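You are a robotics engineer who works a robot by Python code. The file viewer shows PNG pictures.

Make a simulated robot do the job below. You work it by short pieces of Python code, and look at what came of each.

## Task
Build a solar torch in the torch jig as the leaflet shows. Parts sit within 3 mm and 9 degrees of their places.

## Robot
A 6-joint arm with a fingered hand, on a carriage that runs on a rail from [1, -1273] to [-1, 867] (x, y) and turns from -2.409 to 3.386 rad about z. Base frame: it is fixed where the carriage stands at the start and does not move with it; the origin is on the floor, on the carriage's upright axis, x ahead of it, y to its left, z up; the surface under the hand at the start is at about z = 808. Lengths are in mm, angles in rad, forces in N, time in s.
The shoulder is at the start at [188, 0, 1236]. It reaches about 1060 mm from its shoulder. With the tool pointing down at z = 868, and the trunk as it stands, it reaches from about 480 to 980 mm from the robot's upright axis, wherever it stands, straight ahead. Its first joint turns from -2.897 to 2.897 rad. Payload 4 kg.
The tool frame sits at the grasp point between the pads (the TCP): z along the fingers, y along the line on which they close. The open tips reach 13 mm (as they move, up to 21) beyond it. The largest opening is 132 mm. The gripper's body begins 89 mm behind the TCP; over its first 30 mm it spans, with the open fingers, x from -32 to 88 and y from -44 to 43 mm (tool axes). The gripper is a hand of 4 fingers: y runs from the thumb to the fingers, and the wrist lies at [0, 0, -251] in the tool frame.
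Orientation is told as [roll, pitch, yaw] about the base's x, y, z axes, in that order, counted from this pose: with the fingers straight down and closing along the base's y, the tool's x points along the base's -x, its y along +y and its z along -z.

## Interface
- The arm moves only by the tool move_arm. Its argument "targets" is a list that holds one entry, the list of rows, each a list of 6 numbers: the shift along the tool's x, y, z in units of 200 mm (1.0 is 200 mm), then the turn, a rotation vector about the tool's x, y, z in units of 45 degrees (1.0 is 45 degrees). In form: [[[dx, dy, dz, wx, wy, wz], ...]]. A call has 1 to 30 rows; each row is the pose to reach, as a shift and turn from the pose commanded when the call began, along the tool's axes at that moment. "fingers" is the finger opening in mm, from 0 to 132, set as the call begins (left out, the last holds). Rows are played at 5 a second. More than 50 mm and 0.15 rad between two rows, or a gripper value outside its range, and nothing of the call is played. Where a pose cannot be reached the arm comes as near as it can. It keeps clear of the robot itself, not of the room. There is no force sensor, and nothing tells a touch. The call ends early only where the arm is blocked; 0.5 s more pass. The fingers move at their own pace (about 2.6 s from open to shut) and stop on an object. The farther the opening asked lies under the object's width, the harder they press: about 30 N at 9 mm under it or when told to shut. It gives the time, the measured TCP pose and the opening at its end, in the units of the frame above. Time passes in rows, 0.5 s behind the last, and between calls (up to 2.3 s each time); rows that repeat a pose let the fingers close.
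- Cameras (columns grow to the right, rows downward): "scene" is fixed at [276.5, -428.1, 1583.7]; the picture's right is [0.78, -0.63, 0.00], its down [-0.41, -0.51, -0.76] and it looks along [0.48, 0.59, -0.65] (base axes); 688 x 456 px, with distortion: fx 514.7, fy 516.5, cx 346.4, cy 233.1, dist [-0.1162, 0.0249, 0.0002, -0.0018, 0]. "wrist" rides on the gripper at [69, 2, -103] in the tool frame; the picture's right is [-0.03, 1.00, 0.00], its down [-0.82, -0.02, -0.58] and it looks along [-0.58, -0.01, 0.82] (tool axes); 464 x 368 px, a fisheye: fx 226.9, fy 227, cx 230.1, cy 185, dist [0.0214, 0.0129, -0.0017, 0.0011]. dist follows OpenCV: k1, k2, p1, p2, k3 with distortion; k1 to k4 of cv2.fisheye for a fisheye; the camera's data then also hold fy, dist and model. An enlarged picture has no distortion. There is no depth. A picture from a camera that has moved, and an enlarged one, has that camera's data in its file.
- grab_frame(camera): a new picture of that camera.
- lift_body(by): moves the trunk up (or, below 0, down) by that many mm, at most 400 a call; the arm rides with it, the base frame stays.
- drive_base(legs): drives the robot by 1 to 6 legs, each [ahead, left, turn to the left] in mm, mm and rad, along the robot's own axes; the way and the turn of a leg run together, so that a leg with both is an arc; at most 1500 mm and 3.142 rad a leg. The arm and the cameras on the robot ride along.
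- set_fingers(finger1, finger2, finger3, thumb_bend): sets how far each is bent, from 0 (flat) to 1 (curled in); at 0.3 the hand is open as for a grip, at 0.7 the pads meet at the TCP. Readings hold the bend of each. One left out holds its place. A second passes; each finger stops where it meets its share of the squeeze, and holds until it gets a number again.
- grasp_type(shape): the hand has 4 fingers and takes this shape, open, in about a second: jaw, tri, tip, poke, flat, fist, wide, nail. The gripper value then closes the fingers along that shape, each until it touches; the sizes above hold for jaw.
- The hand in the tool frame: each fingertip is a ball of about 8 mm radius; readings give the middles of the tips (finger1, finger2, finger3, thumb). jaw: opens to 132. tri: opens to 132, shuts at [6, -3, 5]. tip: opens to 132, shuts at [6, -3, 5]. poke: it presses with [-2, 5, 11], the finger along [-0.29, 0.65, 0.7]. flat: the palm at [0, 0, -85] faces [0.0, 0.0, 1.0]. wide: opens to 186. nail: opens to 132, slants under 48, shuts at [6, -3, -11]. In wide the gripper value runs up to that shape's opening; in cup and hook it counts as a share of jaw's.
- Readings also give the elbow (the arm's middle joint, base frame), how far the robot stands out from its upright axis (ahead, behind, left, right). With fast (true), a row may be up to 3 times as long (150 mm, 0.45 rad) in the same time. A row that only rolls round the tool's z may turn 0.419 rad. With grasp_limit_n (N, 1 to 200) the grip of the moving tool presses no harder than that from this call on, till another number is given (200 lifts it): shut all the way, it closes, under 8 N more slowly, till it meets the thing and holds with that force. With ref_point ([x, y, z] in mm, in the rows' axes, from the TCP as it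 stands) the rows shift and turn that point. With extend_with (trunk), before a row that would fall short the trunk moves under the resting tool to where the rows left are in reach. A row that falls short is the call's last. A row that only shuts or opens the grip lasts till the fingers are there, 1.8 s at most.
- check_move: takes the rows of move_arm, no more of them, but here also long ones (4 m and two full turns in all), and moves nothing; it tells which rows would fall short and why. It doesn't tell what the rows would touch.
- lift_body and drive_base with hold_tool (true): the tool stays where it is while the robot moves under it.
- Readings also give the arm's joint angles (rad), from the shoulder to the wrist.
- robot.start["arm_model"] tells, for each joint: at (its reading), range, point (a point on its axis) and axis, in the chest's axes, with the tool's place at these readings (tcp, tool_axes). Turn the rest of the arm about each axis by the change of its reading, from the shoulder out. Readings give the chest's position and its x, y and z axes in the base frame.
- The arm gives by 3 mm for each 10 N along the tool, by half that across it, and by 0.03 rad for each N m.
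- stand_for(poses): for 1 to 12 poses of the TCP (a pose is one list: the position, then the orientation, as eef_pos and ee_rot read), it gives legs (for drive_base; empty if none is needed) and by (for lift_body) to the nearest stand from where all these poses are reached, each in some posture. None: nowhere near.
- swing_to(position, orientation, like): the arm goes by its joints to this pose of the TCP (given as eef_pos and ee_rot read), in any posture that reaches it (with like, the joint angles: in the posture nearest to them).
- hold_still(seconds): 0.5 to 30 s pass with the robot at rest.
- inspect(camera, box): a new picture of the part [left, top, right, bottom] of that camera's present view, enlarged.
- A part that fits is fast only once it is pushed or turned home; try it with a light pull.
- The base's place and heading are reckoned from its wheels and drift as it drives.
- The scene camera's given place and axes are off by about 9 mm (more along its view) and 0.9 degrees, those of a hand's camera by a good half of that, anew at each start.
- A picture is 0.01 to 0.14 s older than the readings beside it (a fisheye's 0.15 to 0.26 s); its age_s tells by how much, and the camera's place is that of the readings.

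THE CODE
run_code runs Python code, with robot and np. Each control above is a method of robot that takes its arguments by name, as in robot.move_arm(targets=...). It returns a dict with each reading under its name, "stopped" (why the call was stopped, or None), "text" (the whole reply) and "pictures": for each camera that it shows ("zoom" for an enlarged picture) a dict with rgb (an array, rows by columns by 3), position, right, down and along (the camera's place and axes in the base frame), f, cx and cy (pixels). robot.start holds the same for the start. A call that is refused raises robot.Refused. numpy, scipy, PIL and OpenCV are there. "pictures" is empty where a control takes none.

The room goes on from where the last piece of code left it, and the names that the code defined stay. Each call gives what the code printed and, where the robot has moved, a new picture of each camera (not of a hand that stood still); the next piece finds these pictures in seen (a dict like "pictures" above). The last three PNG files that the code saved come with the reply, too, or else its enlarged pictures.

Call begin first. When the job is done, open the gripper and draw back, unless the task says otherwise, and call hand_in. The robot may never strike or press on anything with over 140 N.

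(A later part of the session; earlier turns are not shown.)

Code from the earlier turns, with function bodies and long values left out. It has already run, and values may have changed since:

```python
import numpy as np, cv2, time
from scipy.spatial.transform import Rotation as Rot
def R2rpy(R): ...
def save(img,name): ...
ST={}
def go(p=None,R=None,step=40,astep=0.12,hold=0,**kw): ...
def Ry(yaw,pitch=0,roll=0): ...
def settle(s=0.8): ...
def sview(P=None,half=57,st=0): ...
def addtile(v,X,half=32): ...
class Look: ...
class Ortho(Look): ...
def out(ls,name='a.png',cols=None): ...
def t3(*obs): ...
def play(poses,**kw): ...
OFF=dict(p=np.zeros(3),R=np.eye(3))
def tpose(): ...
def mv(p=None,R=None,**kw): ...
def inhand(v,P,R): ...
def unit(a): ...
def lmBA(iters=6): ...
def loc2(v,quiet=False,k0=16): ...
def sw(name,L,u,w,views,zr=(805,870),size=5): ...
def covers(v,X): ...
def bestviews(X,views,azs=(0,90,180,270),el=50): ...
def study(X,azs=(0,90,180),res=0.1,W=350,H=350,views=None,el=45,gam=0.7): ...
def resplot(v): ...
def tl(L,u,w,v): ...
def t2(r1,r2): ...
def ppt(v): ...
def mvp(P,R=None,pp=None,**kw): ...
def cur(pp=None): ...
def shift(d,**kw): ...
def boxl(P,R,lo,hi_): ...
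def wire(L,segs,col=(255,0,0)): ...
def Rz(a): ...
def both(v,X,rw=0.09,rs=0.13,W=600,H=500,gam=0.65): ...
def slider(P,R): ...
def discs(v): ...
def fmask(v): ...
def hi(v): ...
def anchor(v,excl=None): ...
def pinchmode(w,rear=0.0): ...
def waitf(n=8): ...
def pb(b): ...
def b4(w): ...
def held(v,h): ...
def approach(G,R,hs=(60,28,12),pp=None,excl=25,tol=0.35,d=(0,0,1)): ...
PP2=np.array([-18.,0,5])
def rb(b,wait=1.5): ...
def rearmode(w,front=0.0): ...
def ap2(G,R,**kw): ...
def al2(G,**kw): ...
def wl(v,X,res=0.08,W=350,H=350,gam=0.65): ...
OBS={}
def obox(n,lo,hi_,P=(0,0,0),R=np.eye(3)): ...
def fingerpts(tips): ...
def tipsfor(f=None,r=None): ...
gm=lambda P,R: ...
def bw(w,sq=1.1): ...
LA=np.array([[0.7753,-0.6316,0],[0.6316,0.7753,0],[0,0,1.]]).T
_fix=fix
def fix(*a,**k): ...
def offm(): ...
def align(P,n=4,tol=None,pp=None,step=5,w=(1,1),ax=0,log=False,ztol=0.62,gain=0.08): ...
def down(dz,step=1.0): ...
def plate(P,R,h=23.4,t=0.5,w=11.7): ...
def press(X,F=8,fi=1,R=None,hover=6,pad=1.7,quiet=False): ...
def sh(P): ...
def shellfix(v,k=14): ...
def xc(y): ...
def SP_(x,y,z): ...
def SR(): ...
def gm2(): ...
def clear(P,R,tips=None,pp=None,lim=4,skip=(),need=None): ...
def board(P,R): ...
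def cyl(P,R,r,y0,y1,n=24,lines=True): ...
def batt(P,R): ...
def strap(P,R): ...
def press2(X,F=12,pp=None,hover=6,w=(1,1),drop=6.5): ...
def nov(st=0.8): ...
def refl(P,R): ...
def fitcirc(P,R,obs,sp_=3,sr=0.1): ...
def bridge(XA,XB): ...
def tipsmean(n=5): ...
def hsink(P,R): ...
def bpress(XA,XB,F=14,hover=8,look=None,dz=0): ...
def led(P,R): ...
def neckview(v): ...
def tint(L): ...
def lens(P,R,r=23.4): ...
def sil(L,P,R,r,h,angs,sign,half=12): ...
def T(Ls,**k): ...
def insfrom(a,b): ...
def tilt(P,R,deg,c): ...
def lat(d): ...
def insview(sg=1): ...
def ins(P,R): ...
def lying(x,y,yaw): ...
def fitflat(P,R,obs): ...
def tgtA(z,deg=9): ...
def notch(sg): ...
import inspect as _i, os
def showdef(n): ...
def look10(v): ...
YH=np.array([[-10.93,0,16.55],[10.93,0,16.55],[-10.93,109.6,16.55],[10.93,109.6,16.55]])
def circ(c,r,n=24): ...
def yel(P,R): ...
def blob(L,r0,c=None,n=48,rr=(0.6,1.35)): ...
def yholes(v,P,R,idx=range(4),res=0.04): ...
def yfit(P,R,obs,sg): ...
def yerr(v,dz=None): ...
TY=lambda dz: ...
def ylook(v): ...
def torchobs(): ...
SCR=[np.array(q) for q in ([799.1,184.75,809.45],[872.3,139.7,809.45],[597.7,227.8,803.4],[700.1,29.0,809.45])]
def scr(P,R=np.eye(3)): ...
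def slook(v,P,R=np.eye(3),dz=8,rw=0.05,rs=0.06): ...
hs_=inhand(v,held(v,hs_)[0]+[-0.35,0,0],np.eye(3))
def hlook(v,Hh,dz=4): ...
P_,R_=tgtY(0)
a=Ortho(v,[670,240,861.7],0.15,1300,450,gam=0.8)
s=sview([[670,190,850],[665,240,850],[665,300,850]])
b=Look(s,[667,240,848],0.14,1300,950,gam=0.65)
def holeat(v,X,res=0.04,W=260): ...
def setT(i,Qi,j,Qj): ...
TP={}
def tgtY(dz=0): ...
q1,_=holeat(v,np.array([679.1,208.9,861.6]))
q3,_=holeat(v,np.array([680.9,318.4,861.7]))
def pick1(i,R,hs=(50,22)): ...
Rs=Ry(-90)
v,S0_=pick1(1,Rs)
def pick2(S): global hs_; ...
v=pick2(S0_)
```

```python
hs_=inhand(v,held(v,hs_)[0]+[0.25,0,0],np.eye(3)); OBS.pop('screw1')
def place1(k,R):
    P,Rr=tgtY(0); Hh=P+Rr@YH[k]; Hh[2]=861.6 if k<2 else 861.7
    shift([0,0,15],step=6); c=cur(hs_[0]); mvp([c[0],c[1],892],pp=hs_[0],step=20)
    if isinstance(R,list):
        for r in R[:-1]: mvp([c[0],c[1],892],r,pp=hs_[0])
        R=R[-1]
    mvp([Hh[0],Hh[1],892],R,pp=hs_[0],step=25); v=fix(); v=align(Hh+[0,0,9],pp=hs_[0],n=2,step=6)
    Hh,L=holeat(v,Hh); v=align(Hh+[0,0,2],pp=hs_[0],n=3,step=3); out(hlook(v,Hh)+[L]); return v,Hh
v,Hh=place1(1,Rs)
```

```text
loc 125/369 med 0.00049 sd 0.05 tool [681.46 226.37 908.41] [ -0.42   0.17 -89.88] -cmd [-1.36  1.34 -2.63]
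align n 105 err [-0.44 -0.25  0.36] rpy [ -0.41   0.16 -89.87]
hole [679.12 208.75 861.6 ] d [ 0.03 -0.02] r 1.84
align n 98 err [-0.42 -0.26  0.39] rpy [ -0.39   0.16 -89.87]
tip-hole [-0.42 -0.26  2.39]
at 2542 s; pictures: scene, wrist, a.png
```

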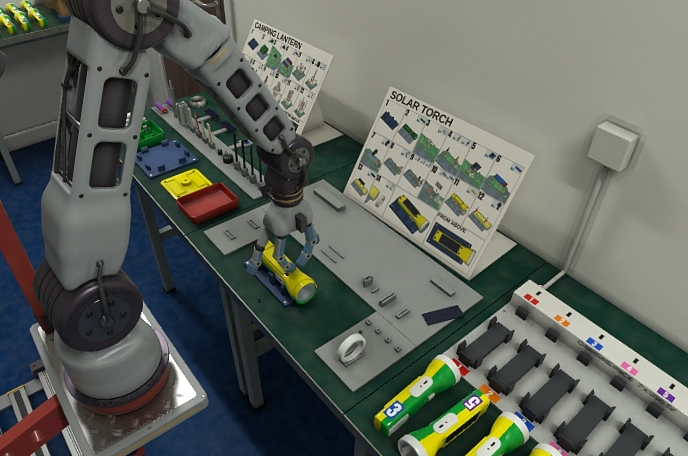

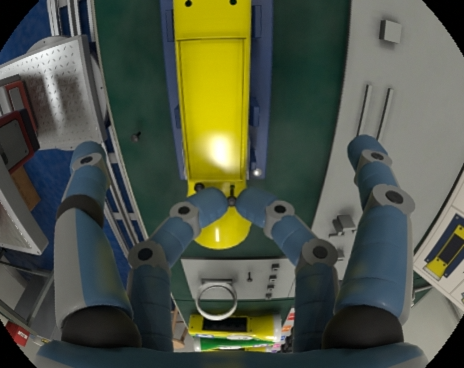

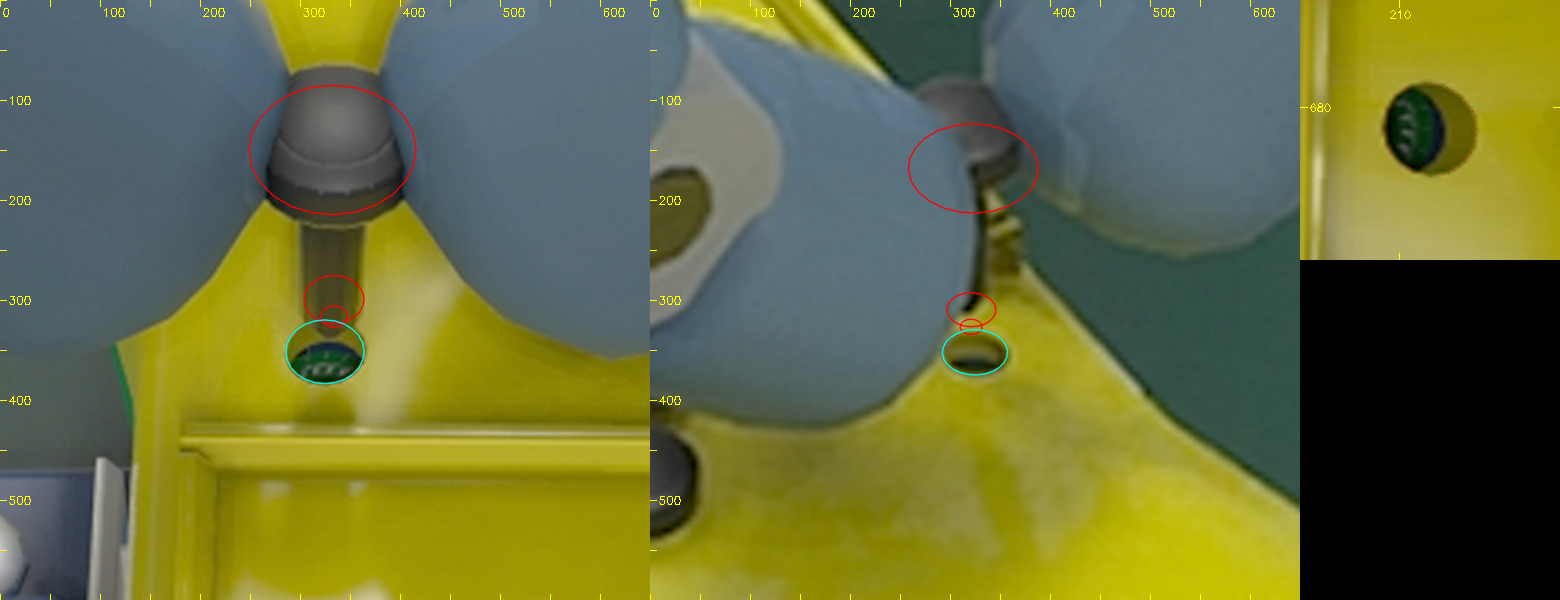

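```python
hs_=inhand(v,held(v,hs_)[0]+[0.05,0.98,0.55],np.eye(3))
go(tpose()[0]+[0.78,-0.63,0]-LA@offm(),step=2); go(ST['cp']+[0,0,-2],step=2); v=fix(quiet=True,st=0.3) if 'st' in _i.signature(_fix).parameters else fix(quiet=True); out(hlook(v,Hh))
```

```text
Traceback (most recent call last):
  File "code278", line 2, in <module>
    go(tpose()[0]+[0.78,-0.63,0]-LA@offm(),step=2); go(ST['cp']+[0,0,-2],step=2); v=fix(quiet=True,st=0.3) if 'st' in _i.signature(_fix).parameters else fix(quiet=True); out(hlook(v,Hh))
                                                                                    ~~~^^^^^^^^^^^^^^^^^^^
Refused: 0.3 is not a number from 0.5 to 30
at 2543 s; pictures: scene, wrist
```

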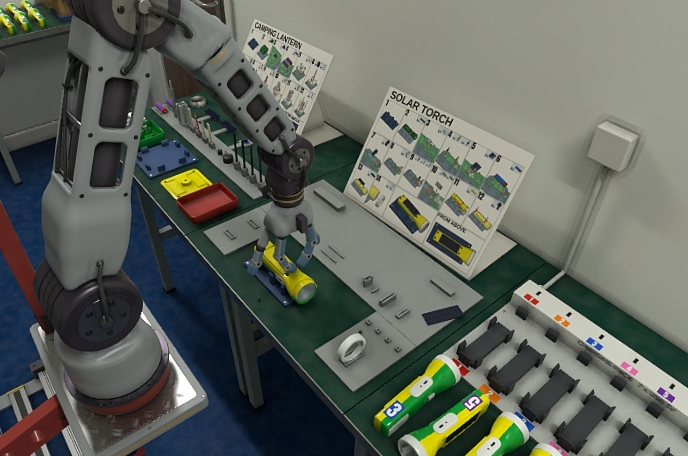

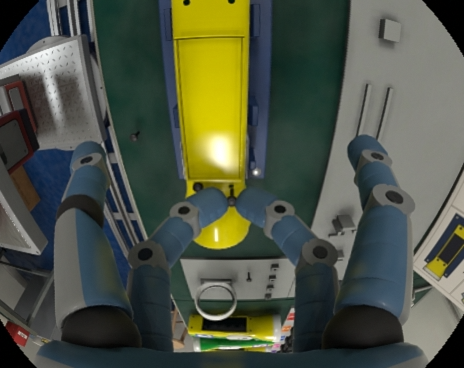

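```python
v=fix(quiet=True,st=0); out(hlook(v,Hh))
```

```text
tip-hole [0.42 0.06 2.48]
at 2543 s; pictures: a.png
```

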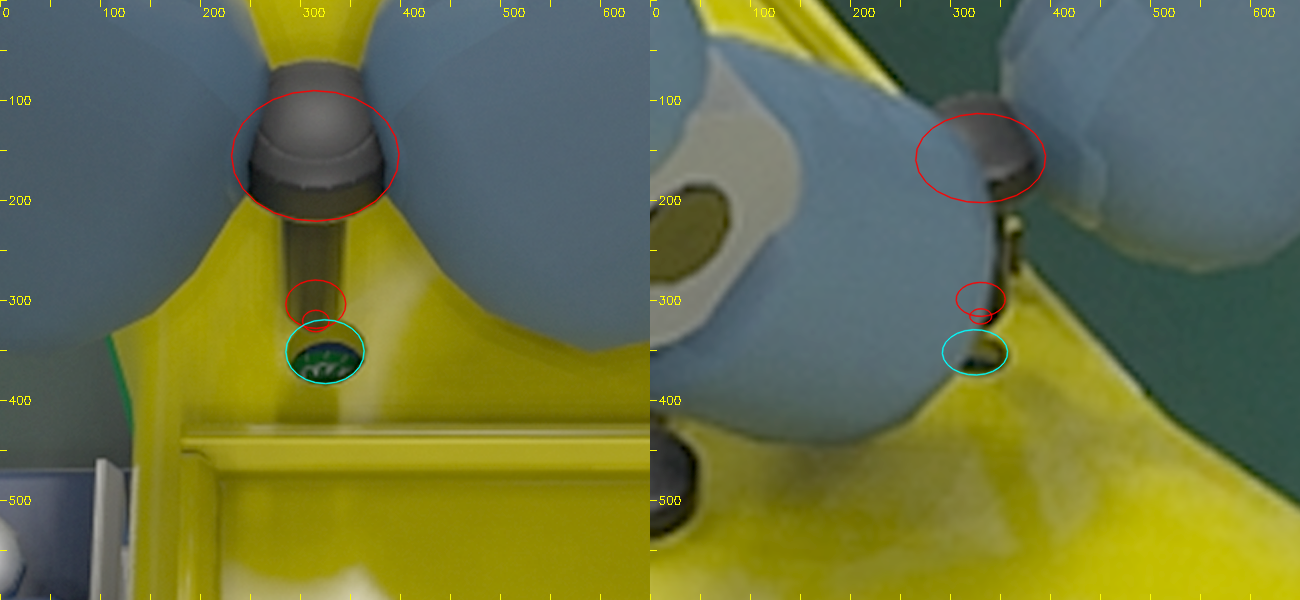

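```python
go(ST['cp']+[0,0,-3],step=1.5); v=fix(quiet=True,st=0.5); A=hlook(v,Hh); print(OFF['p'])
d=held(v,hs_)[0][2]-Hh[2]+3.0
go(ST['cp']+[0,0,-round(d)],step=1); v=fix(quiet=True,st=0.5); B=hlook(v,Hh); print(OFF['p']); out(A+B,'a.png',2)
```

```text
tip-hole [ 0.6   0.07 -2.05]
[-1.25  1.33 -2.29]
tip-hole [-0.   -0.67 -2.95]
[-1.86  0.6  -2.2 ]
at 2545 s; pictures: scene, wrist, a.png
```

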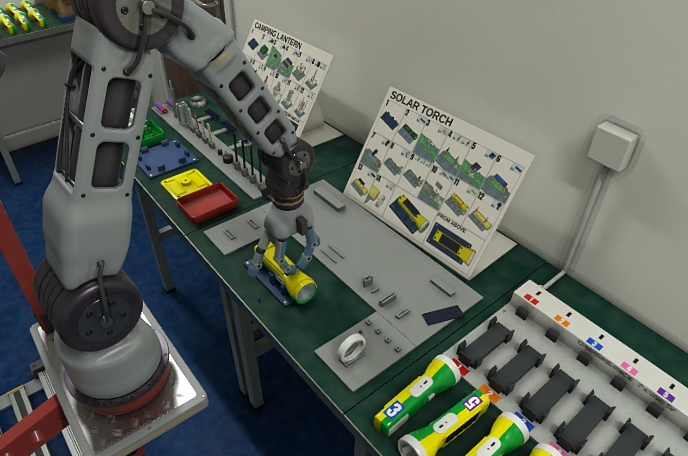

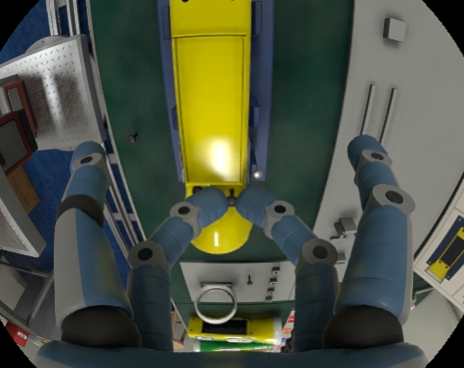

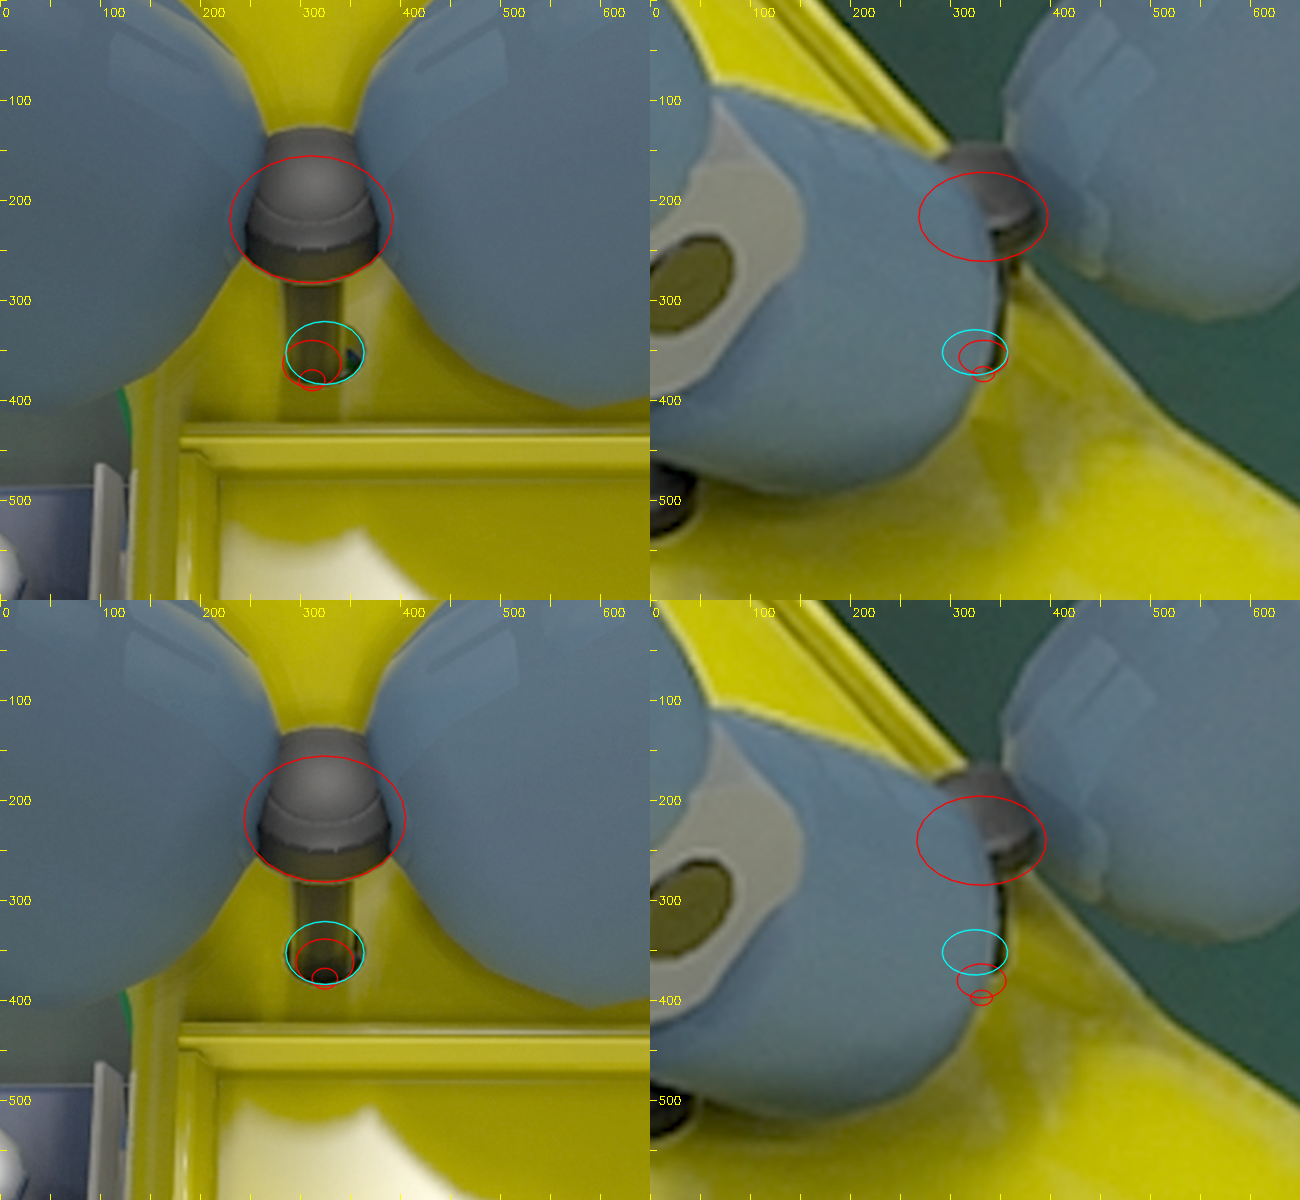

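```python
def place3(Hh):
    rb(0.682,0.8); rb(0.672,0.8); shift([0,0,8],step=2); v=fix(quiet=True)
    a,b=both(v,Hh+[0,0,4],rw=0.06,rs=0.07,W=650,H=600)
    for L in (a,b): wire(L,scr(Hh-[0,0,12])[2:])
    out([a,b]); return v
v=place3(Hh)
```

```text
tips [[18.4, 74.3, 5.2], [-17.6, 7.4, 3.7], [-18.1, -14.8, 6.6], [19.3, -79.4, 3.3]] bend [0.3, 0.7, 0.66, 0.3] open 138.7
tips [[18.4, 74.3, 5.2], [-18.4, 12.6, 4.7], [-17.8, -12.4, 5.2], [19.3, -79.4, 3.3]] bend [0.3, 0.67, 0.67, 0.3] open 138.7
at 2551 s; pictures: scene, wrist, a.png
```

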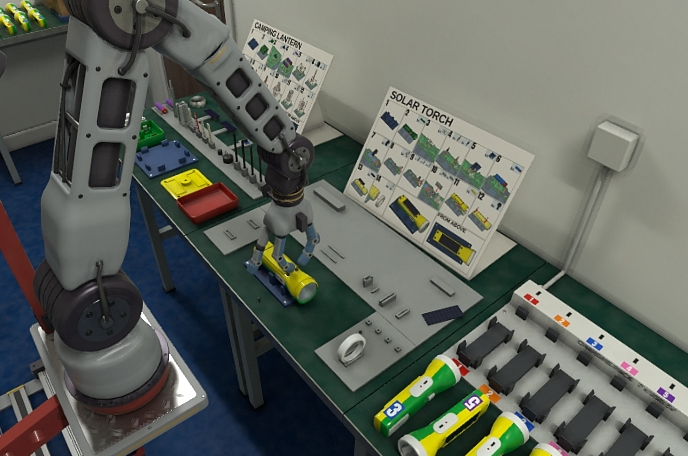

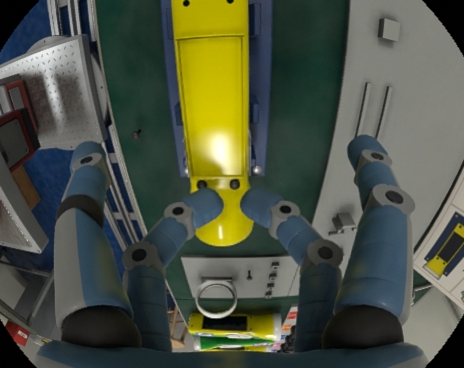

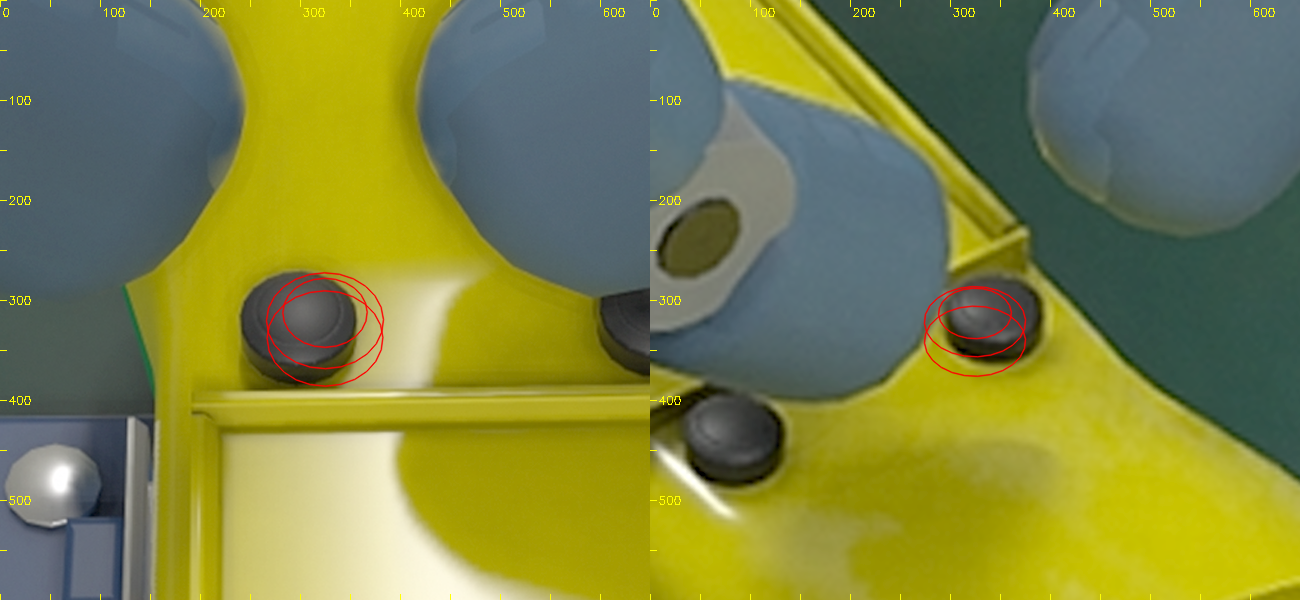

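```python
shift([0,0,25],step=10)
for i in (2,3):
    for yw in (-240,-210,-180,-150,-135,-120,-105,-75,-60,-45,-30,0,30):
        print(i,yw,end=' '); clear(SCR[i]+[0,0,12],Ry(yw),tipsfor(132,14),pp=PP2,lim=8,skip=('screw%d'%i,'table','tray'))
save(np.zeros((8,8,3)),'a.png')
```

```text
2 -240 clear: ['jigplate-thtip -4.1', 'cheek+1-thtip 4.9', 'cheek-1-f3mid 3.0', 'insBin-thtip -2.0', 't_body-thmid -9.4', 't_top-thmid -9.6', 't_mid-thmid -9.5', 't_frF-thmid 4.5', 't_fr+-thmid -3.0', 't_fr--f3mid 2.3']
2 -210 clear: ['jigplate-thtip -4.1', 't_body-thmid -9.4', 't_top-thmid -9.6', 't_mid-thmid -9.5', 't_fr--thmid -1.0']
2 -180 clear: ['jigplate-thtip -4.1', 'cheek-0-thtip -1.0', 't_body-thmid 6.2', 't_mid-thmid 7.9', 't_head-f1mid -3.8']
2 -150 clear: ['jigplate-f1tip -3.9', 't_top-f1mid 7.8', 't_h1-f1mid -1.4', 't_h2-f1mid -9.8', 't_head-f1mid -9.2']
2 -135 clear: ['jigplate-f1tip -4.1', 'cheek+2-f1tip 6.4', 'insBin-f1tip 4.9', 't_body-f1mid -9.4', 't_top-f1mid -9.6', 't_mid-f1mid -8.5', 't_frF-f1mid -2.3', 't_fr+-f1mid 6.0', 't_h1-f1mid -9.3', 't_h2-f1tip -4.9', 't_head-f2mid 1.8']
2 -120 clear: ['jigplate-f1tip -4.1', 'cheek+2-f1tip 5.0', 'cheek-2-f2mid 4.6', 'insBin-f1tip -2.1', 'insAin-f2mid 4.6', 't_body-f1mid -9.4', 't_top-f1mid -9.6', 't_mid-f1mid -9.5', 't_frF-f1mid -1.5', 't_fr+-f1mid -3.2', 't_fr--f2mid 5.9', 't_h1-f2mid -3.0', 't_h2-f2mid -2.8']
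2 -105 clear: ['jigplate-f1tip -4.1', 'cheek+1-f1tip 2.5', 'cheek-2-f2mid 3.0', 'insBin-f1tip 1.1', 'insAin-f2mid 0.2', 't_body-f1mid -9.4', 't_top-f1mid -9.6', 't_mid-f1mid -9.5', 't_frF-f2mid -3.0', 't_fr+-f1mid -1.4', 't_fr--f2mid -3.0', 't_h1-f2mid 1.4', 't_h2-f2mid 8.0']
2 -75 clear: ['jigplate-f1tip -4.1', 'cheek-1-f2mid 1.2', 'insAin-f2mid 0.2', 't_body-f1mid -9.4', 't_top-f1mid -9.5', 't_mid-f1mid -9.5', 't_fr--f1mid -9.6']
2 -60 clear: ['jigplate-f1tip -4.1', 'cheek-0-f1tip -4.5', 'cheek-1-f2mid 3.0', 't_body-f1tip -3.6', 't_top-f1mid 2.9', 't_mid-f1mid -0.6', 't_frR-f1mid 1.4', 't_fr--f1mid 0.7']
2 -45 clear: ['jigplate-f1tip -2.1']
2 -30 clear: ok
2 0 clear: ok
2 30 clear: ok
3 -240 clear: ['ring-f2mid -9.8', 'scrhold-f3tip 6.9', 'hold_led-thtip 4.7']
3 -210 clear: ['ring-f2mid -9.0']
3 -180 clear: ['scrhold-f1tip -2.5']
3 -150 clear: ok
3 -135 clear: ['hold_led-f1tip 7.7']
3 -120 clear: ['ring-f3tip 7.4', 'scrhold-f2tip 6.9', 'hold_led-f1tip -1.3']
3 -105 clear: ['ring-f3tip 3.4', 'scrhold-f2tip 5.6', 'hold_lens-f1tip 3.7']
3 -75 clear: ['ring-f3mid -9.8', 'scrhold-f2tip 5.6']
3 -60 clear: ['ring-f3mid -9.8', 'scrhold-f2tip 6.9']
3 -45 clear: ['ring-f3mid -9.8']
3 -30 clear: ['ring-f3mid -9.0']
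3 0 clear: ok
3 30 clear: ok
at 2552 s; pictures: scene, wrist, a.png
```

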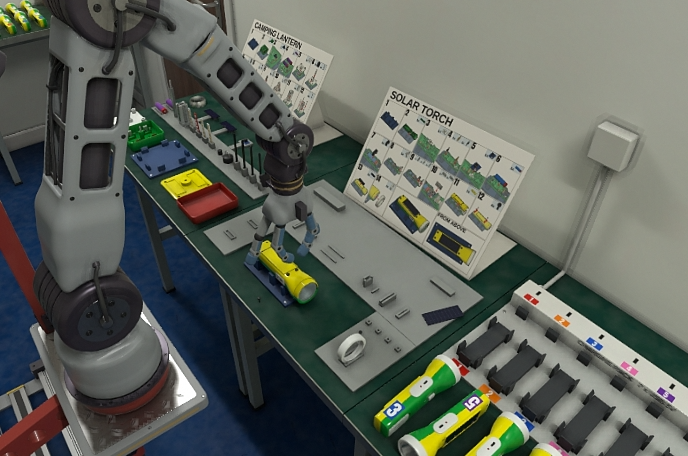

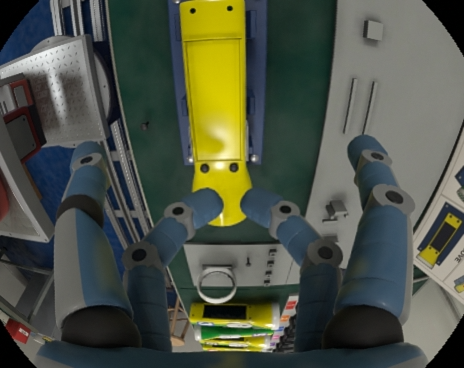

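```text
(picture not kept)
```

```python
mv([670,250,915],Rs,step=25); v=fix(); P_,R_=tgtY(0)
q2,_=holeat(v,P_+R_@YH[2]+[-0.3,0,0.05]); q3,_=holeat(v,P_+R_@YH[3]+[-0.3,0,0.05]); setT(2,q2,3,q3)
R3=Ry(-145); v,S0_=pick1(3,R3); out(slook(v,S0_))
```

```text
loc 156/390 med 0.00039 sd 0.04 tool [670.96 250.03 914.69] [ -0.02  -0.16 -90.42] -cmd [-1.19  0.55 -2.58]
hole [657.78 317.89 861.7 ] d [-0.91 -0.82] r 1.79
hole [679.51 318.16 861.7 ] d [-1.05 -0.19] r 1.80
torch [670.02 208.43 845.15] yaw 0.72
clear: ['tray-f1tip 4.0', 'trayR-f2tip 4.0']
tips [[18.4, 74.3, 5.2], [-17.9, 15.8, 5.8], [-17.4, -16.1, 4.7], [19.3, -79.4, 3.3]] bend [0.3, 0.65, 0.65, 0.3] open 138.7
align n 132 err [ 0.16  0.26 -0.05] rpy [  -0.08    0.21 -144.71]
at 2561 s; pictures: scene, wrist, a.png
```

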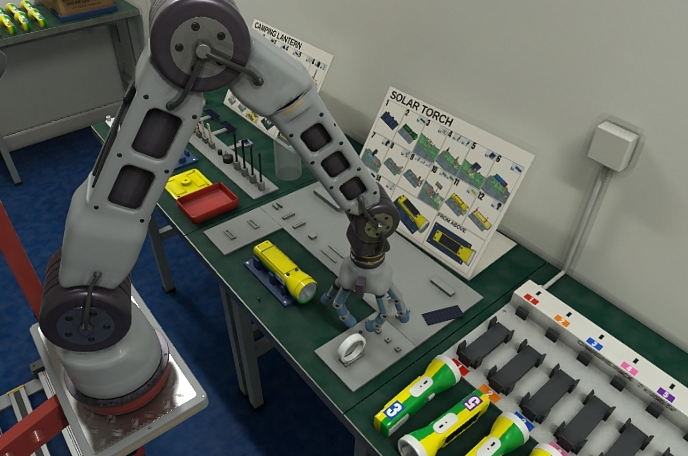

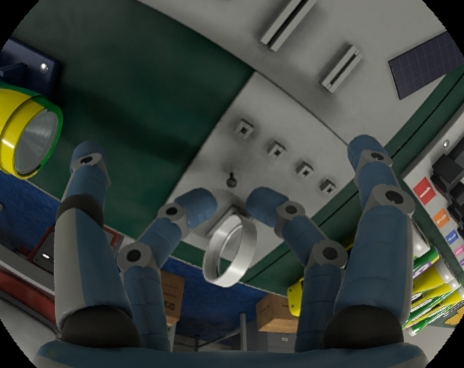

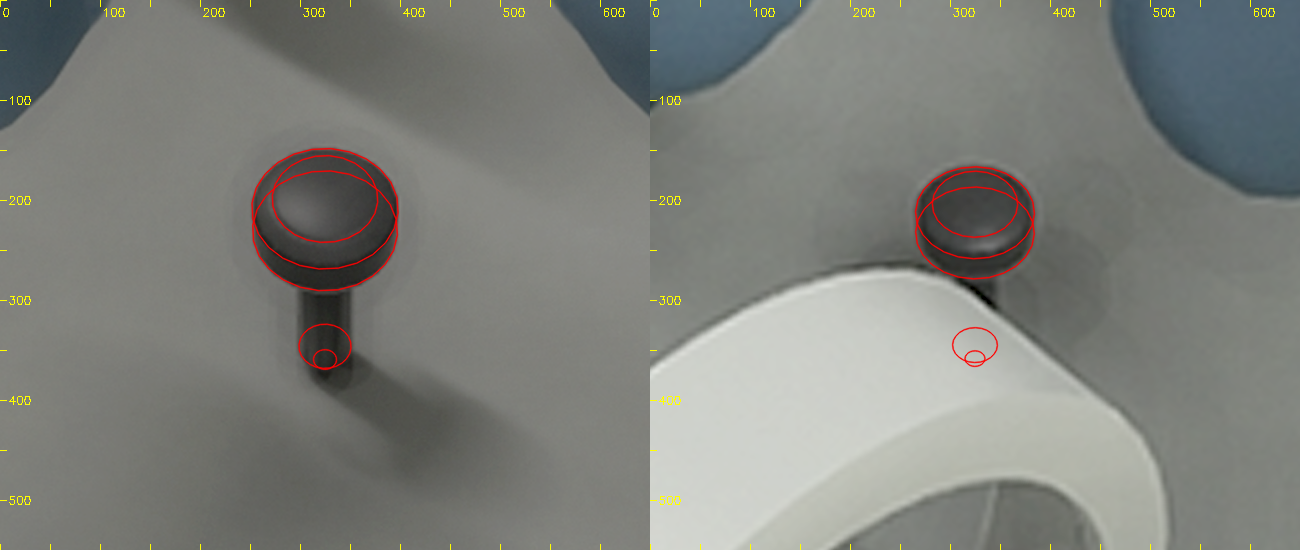

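```python
def pick2(S):
    global hs_
    tx=tpose()[1][:,0]; ax=np.degrees(np.arctan2(tx[1],tx[0])); G=S+[0,0,11.75]+0.25*tx
    v=al2(G+[0,0,9],n=2,step=5,w=(2,1),ax=ax); anchor(v,(G,25)); v=al2(G,n=3,step=3,w=(2,1),ax=ax); e=cur(PP2)-G; print('tool err',tpose()[1].T@e)
    if np.abs(e[:2]).max()>0.9 or abs(e[2])>0.7: out(slook(v,S)); raise RuntimeError('off')
    rb(0.673,0.6); rb(0.683,0.6); rb(0.691,1.0); v=fix(quiet=True); h=inhand(v,S,np.eye(3)); h[0][1]=0.0; hs_=h; A=slook(v,held(v,hs_)[0])
    shift([0,0,4],step=1.5); settle(2); v=fix(quiet=True); B=slook(v,held(v,hs_)[0]); out(A+B,'a.png',2); print(hs_[0]); return v
v=pick2(S0_)
```

```text
align n 129 err [ 0.08  0.1  -0.56] rpy [  -0.07    0.19 -144.72]
align n 128 err [0.17 0.1  0.47] rpy [  -0.06    0.18 -144.73]
tool err [ 0.19  0.02 -0.47]
tips [[18.4, 74.3, 5.2], [-17.9, 11.7, 4.8], [-17.7, -13.3, 4.9], [19.3, -79.4, 3.3]] bend [0.3, 0.67, 0.67, 0.3] open 138.7
tips [[18.4, 74.3, 5.2], [-18.0, 12.7, 5.0], [-17.7, -10.9, 5.6], [19.3, -79.4, 3.3]] bend [0.3, 0.68, 0.68, 0.3] open 138.7
tips [[18.4, 74.3, 5.2], [-16.7, 10.3, 6.2], [-18.4, -9.2, 4.9], [19.3, -79.4, 3.3]] bend [0.3, 0.68, 0.7, 0.3] open 138.7
[-18.48   0.    17.23]
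at 2574 s; pictures: scene, wrist, a.png
```

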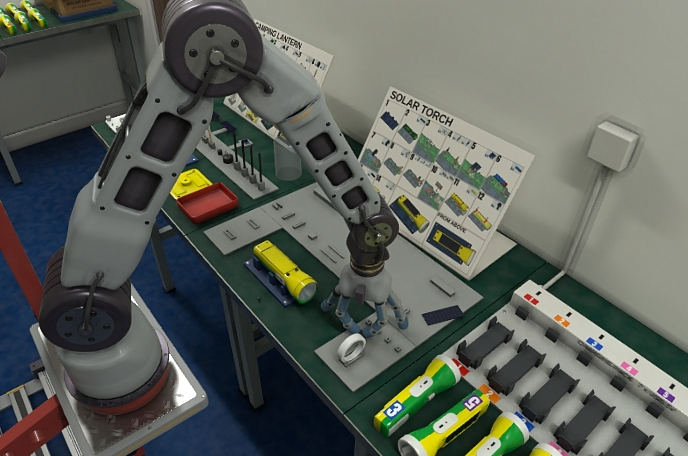

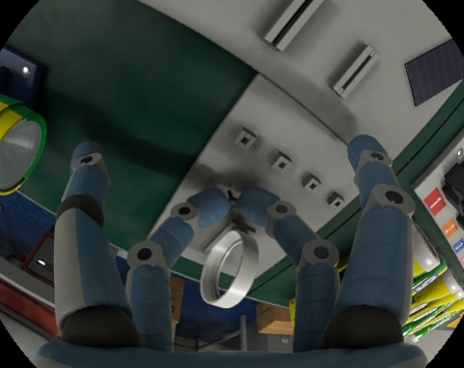

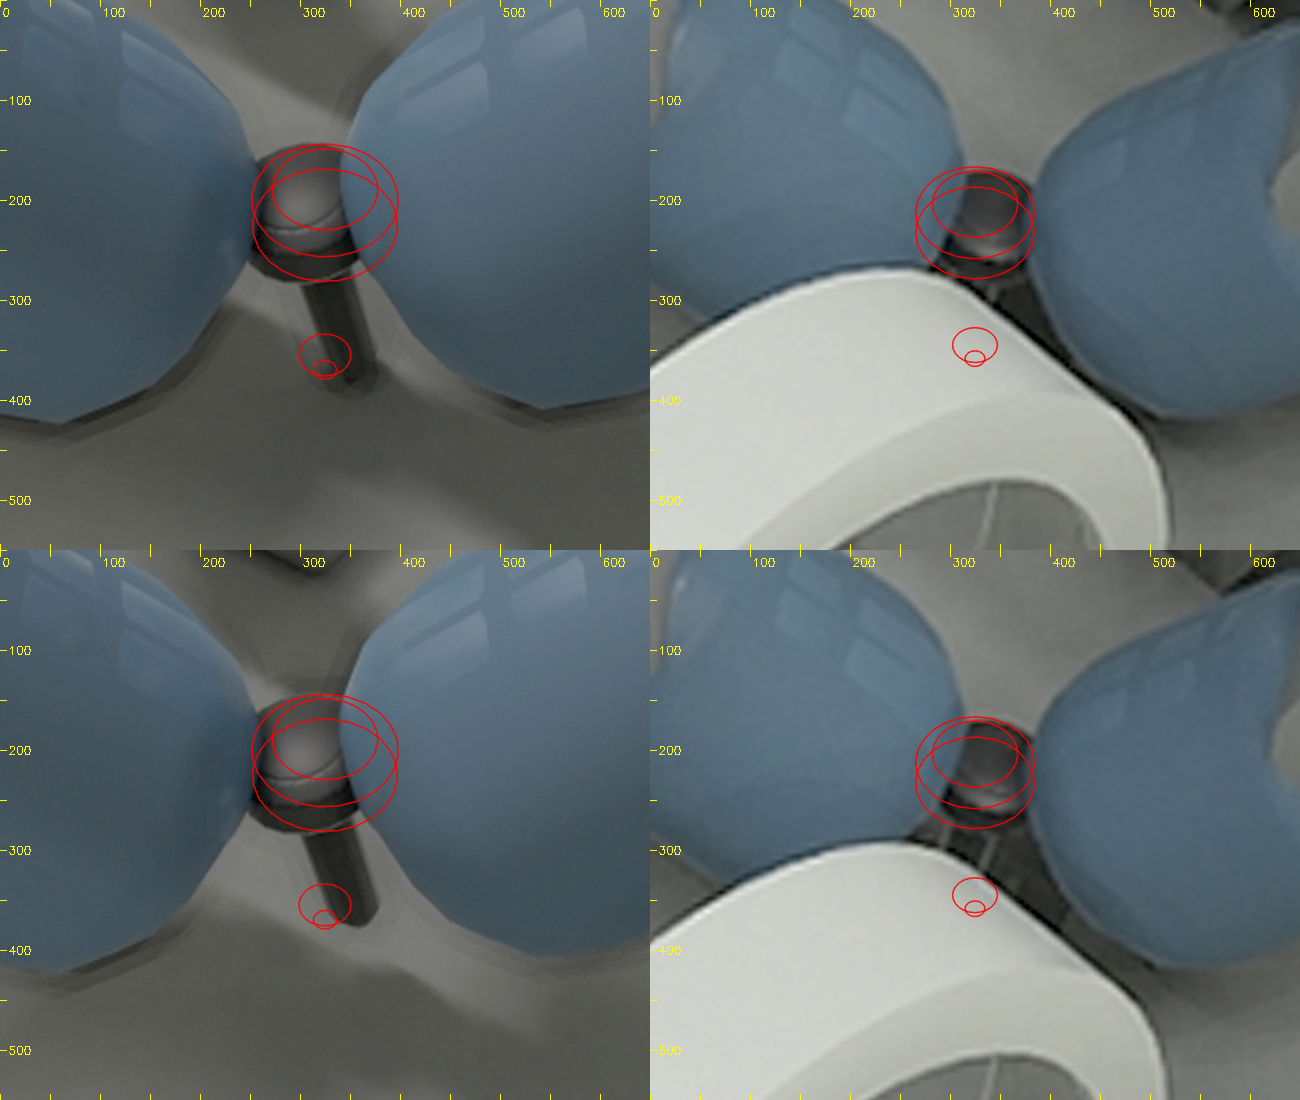

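```python
OBS.pop('screw3'); shift([0,0,15],step=6); c=cur(hs_[0]); mvp([c[0]+6,c[1]+6,895],pp=hs_[0],step=20)
mvp([659,318,895],Ry(-115),pp=hs_[0],step=25); v=fix(); A=slook(v,held(v,hs_)[0],rw=0.04,rs=0.045); out(A)
```

```text
loc 87/299 med 0.00057 sd 0.07 tool [667.36 332.11 912.12] [  -0.03   -0.21 -115.22] -cmd [-1.9  -0.53 -2.31]
at 2580 s; pictures: scene, wrist, a.png
```

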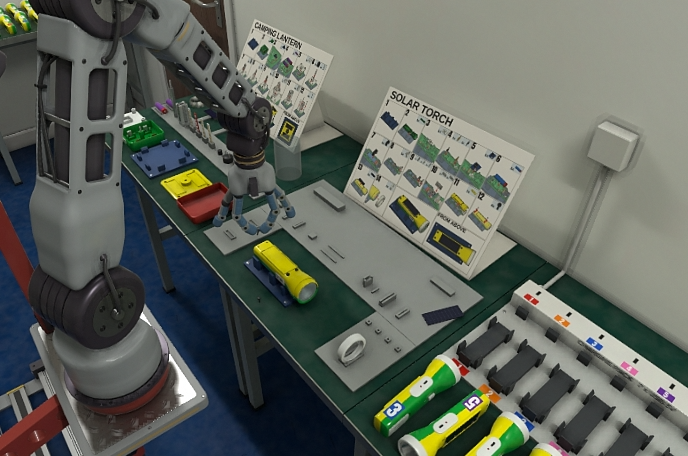

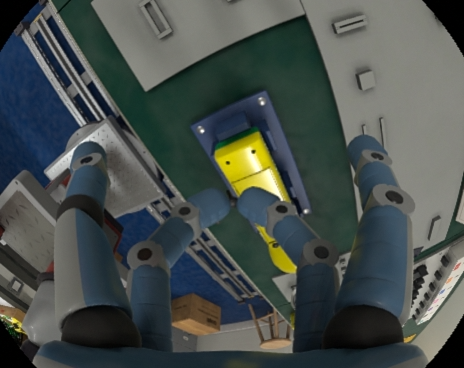

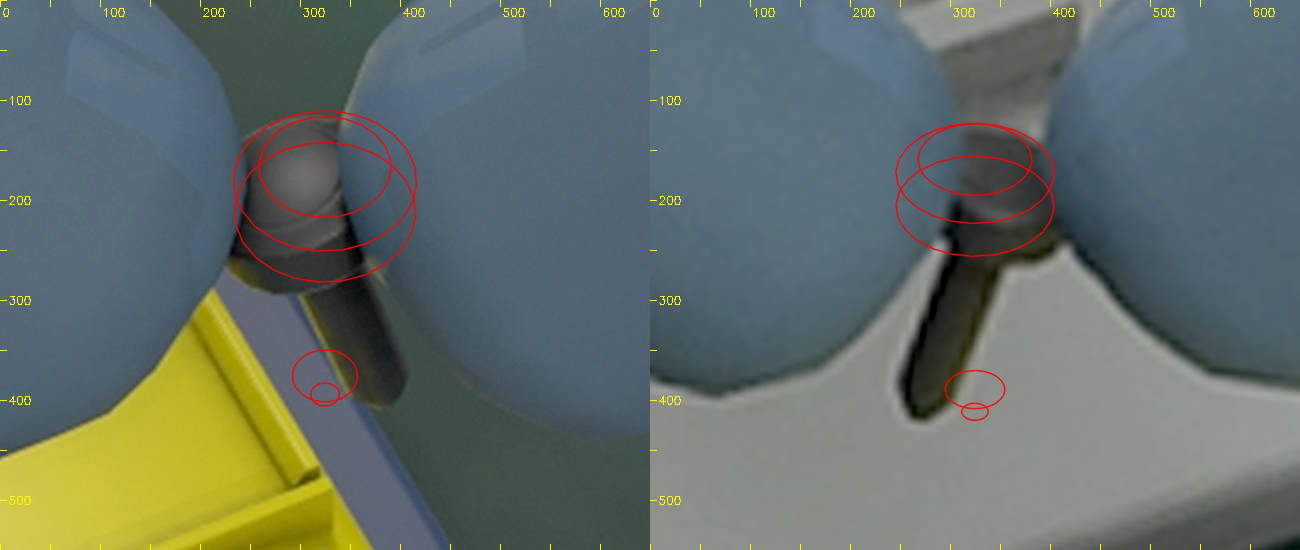

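```python
a,b=A
tp_,_=t3((a,384,396),(b,273,410)); hd_,_r=t3((a,292,183),(b,352,176)); print(tp_,hd_,_,_r,np.linalg.norm(hd_-tp_))
def axR(d):
    d=d/np.linalg.norm(d); w=np.cross([0,0,1.],d); return Rot.from_rotvec(w/np.linalg.norm(w)*np.arccos(d[2])).as_matrix()
Rsx=axR(hd_-tp_); print(np.degrees(Rot.from_matrix(Rsx).as_rotvec()), v['tR'].T@np.degrees(Rot.from_matrix(Rsx).as_rotvec()))
hs_=inhand(v,tp_,Rsx); print(hs_[0])
for L in A: L.draw(); wire(L,scr(tp_,Rsx))
out(A)
Rt=Rz(10)@Rsx.T@v['tR']; print(np.degrees(R2rpy(Rt))); Hh=q2.copy()
clear(Hh-[0,0,4],Rt,pp=hs_[0],lim=4)
```

```text
[657.34 316.51 895.  ] [660.57 314.8  908.64] [0.08 0.08] [0.01 0.01] 14.120479907917643
[ 7.02 13.25  0.  ] [14.98  0.7  -0.05]
[-18.33  -2.4   17.19]
[  14.95   -0.89 -105.36]
clear: ['t_top-f3tip -0.2', 't_mid-f3tip 0.9']
at 2580 s; pictures: a.png
```

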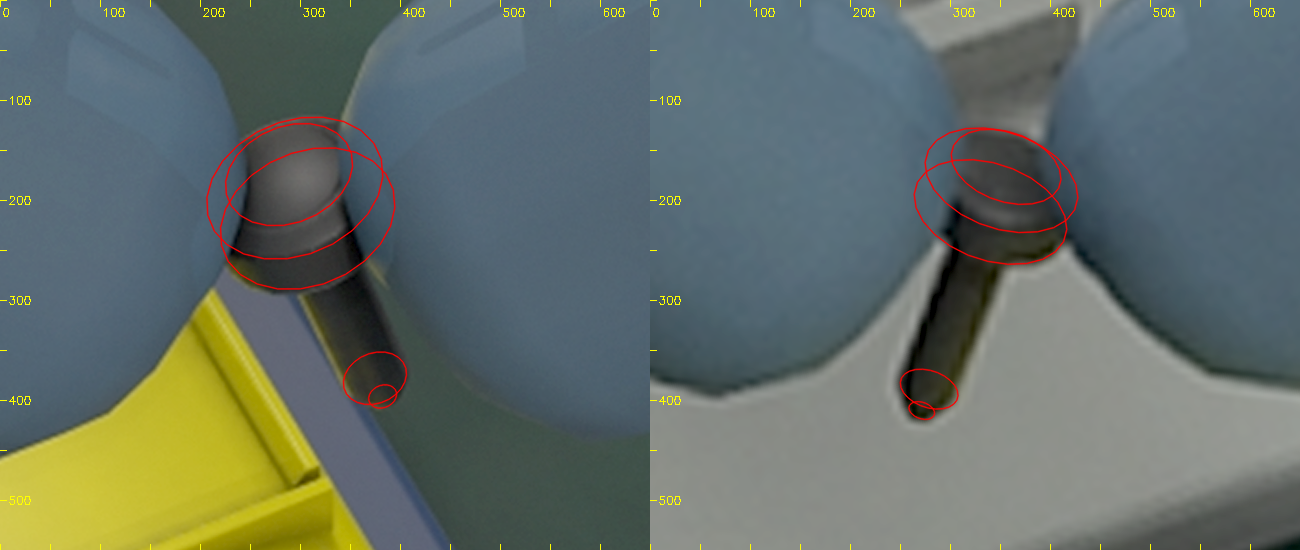

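```python
mvp(Hh+[0,0,8],Rt,pp=hs_[0],step=10,astep=0.1); v=fix(st=0.5); Hh,L=holeat(v,Hh)
v=align(Hh+[0,0,2.5],pp=hs_[0],n=2,step=4); A=hlook(v,Hh); out(A+[L])
```

```text
loc 70/307 med 0.00067 sd 0.05 tool [661.51 336.51 886.42] [  15.04   -0.42 -105.34] -cmd [-1.06 -0.39 -2.53]
hole [657.82 317.95 861.7 ] d [0.03 0.06] r 1.82
align n 72 err [0.36 0.   0.58] rpy [  15.01   -0.41 -105.34]
tip-hole [0.36 0.   3.08]
at 2584 s; pictures: scene, wrist, a.png
```

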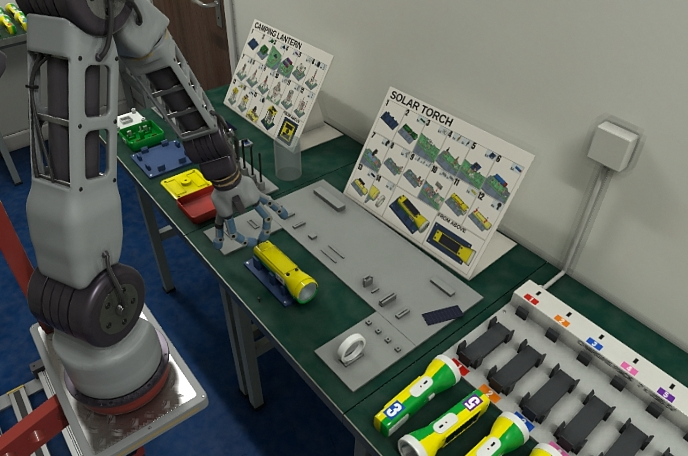

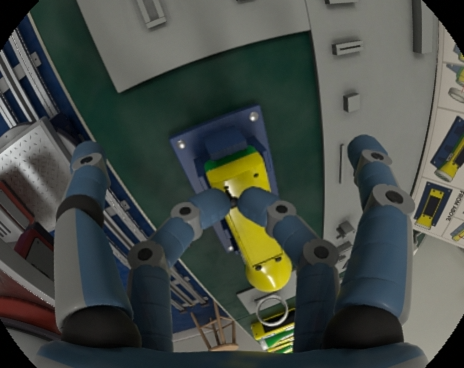

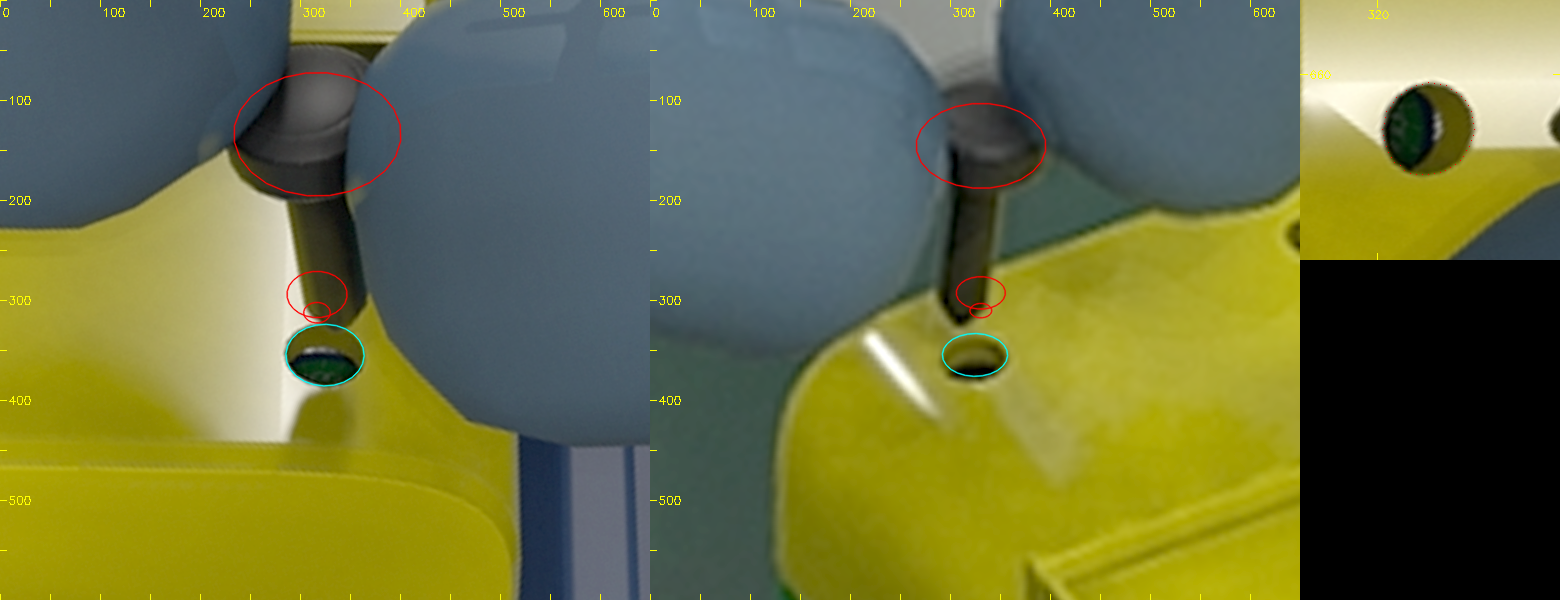

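```python
c=tpose()[0]+[0.78,-0.63,0]-LA@offm(); R=ST['cR']
play([(c+[0,0,-1],R),(c+[0,0,-3],R),(c+[0,0,-5],R),(c+[0,0,-6],R)]); v=fix(quiet=True,st=0); out(hlook(v,Hh))
```

```text
tip-hole [ 1.39 -0.49 -1.92]
at 2585 s; pictures: scene, wrist, a.png
```

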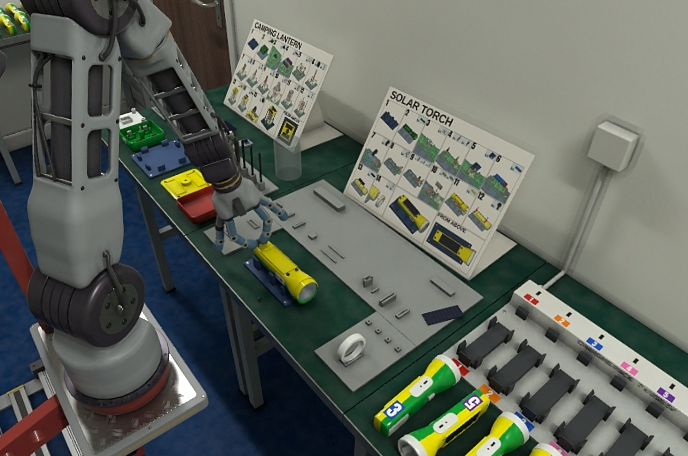

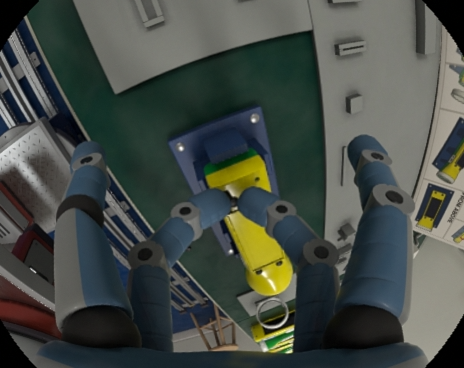

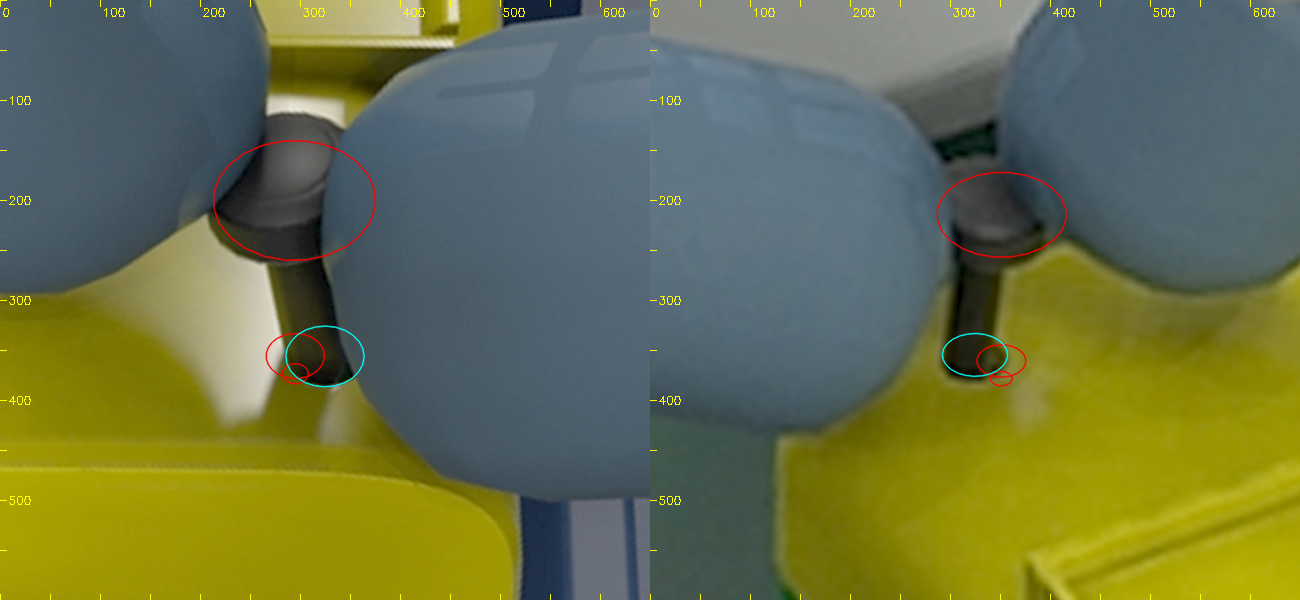

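```python
c=ST['cp']+[-0.78,0.63,-1]; play([(c,R),(c,R)]); v=fix(quiet=True,st=0); A=hlook(v,Hh)
rb(0.666,1.0); v=fix(quiet=True,st=0)
a,b=both(v,Hh+[0,0,4],rw=0.06,rs=0.07,W=650,H=600)
for L in (a,b): wire(L,scr(Hh-[0,0,12])[2:])
out(A+[a,b],'a.png',2)
```

```text
tip-hole [-0.18  0.81 -3.92]
tips [[18.4, 74.3, 5.2], [-18.0, 15.1, 6.0], [-18.0, -15.1, 4.8], [19.3, -79.4, 3.3]] bend [0.3, 0.66, 0.66, 0.3] open 138.7
at 2588 s; pictures: scene, wrist, a.png
```

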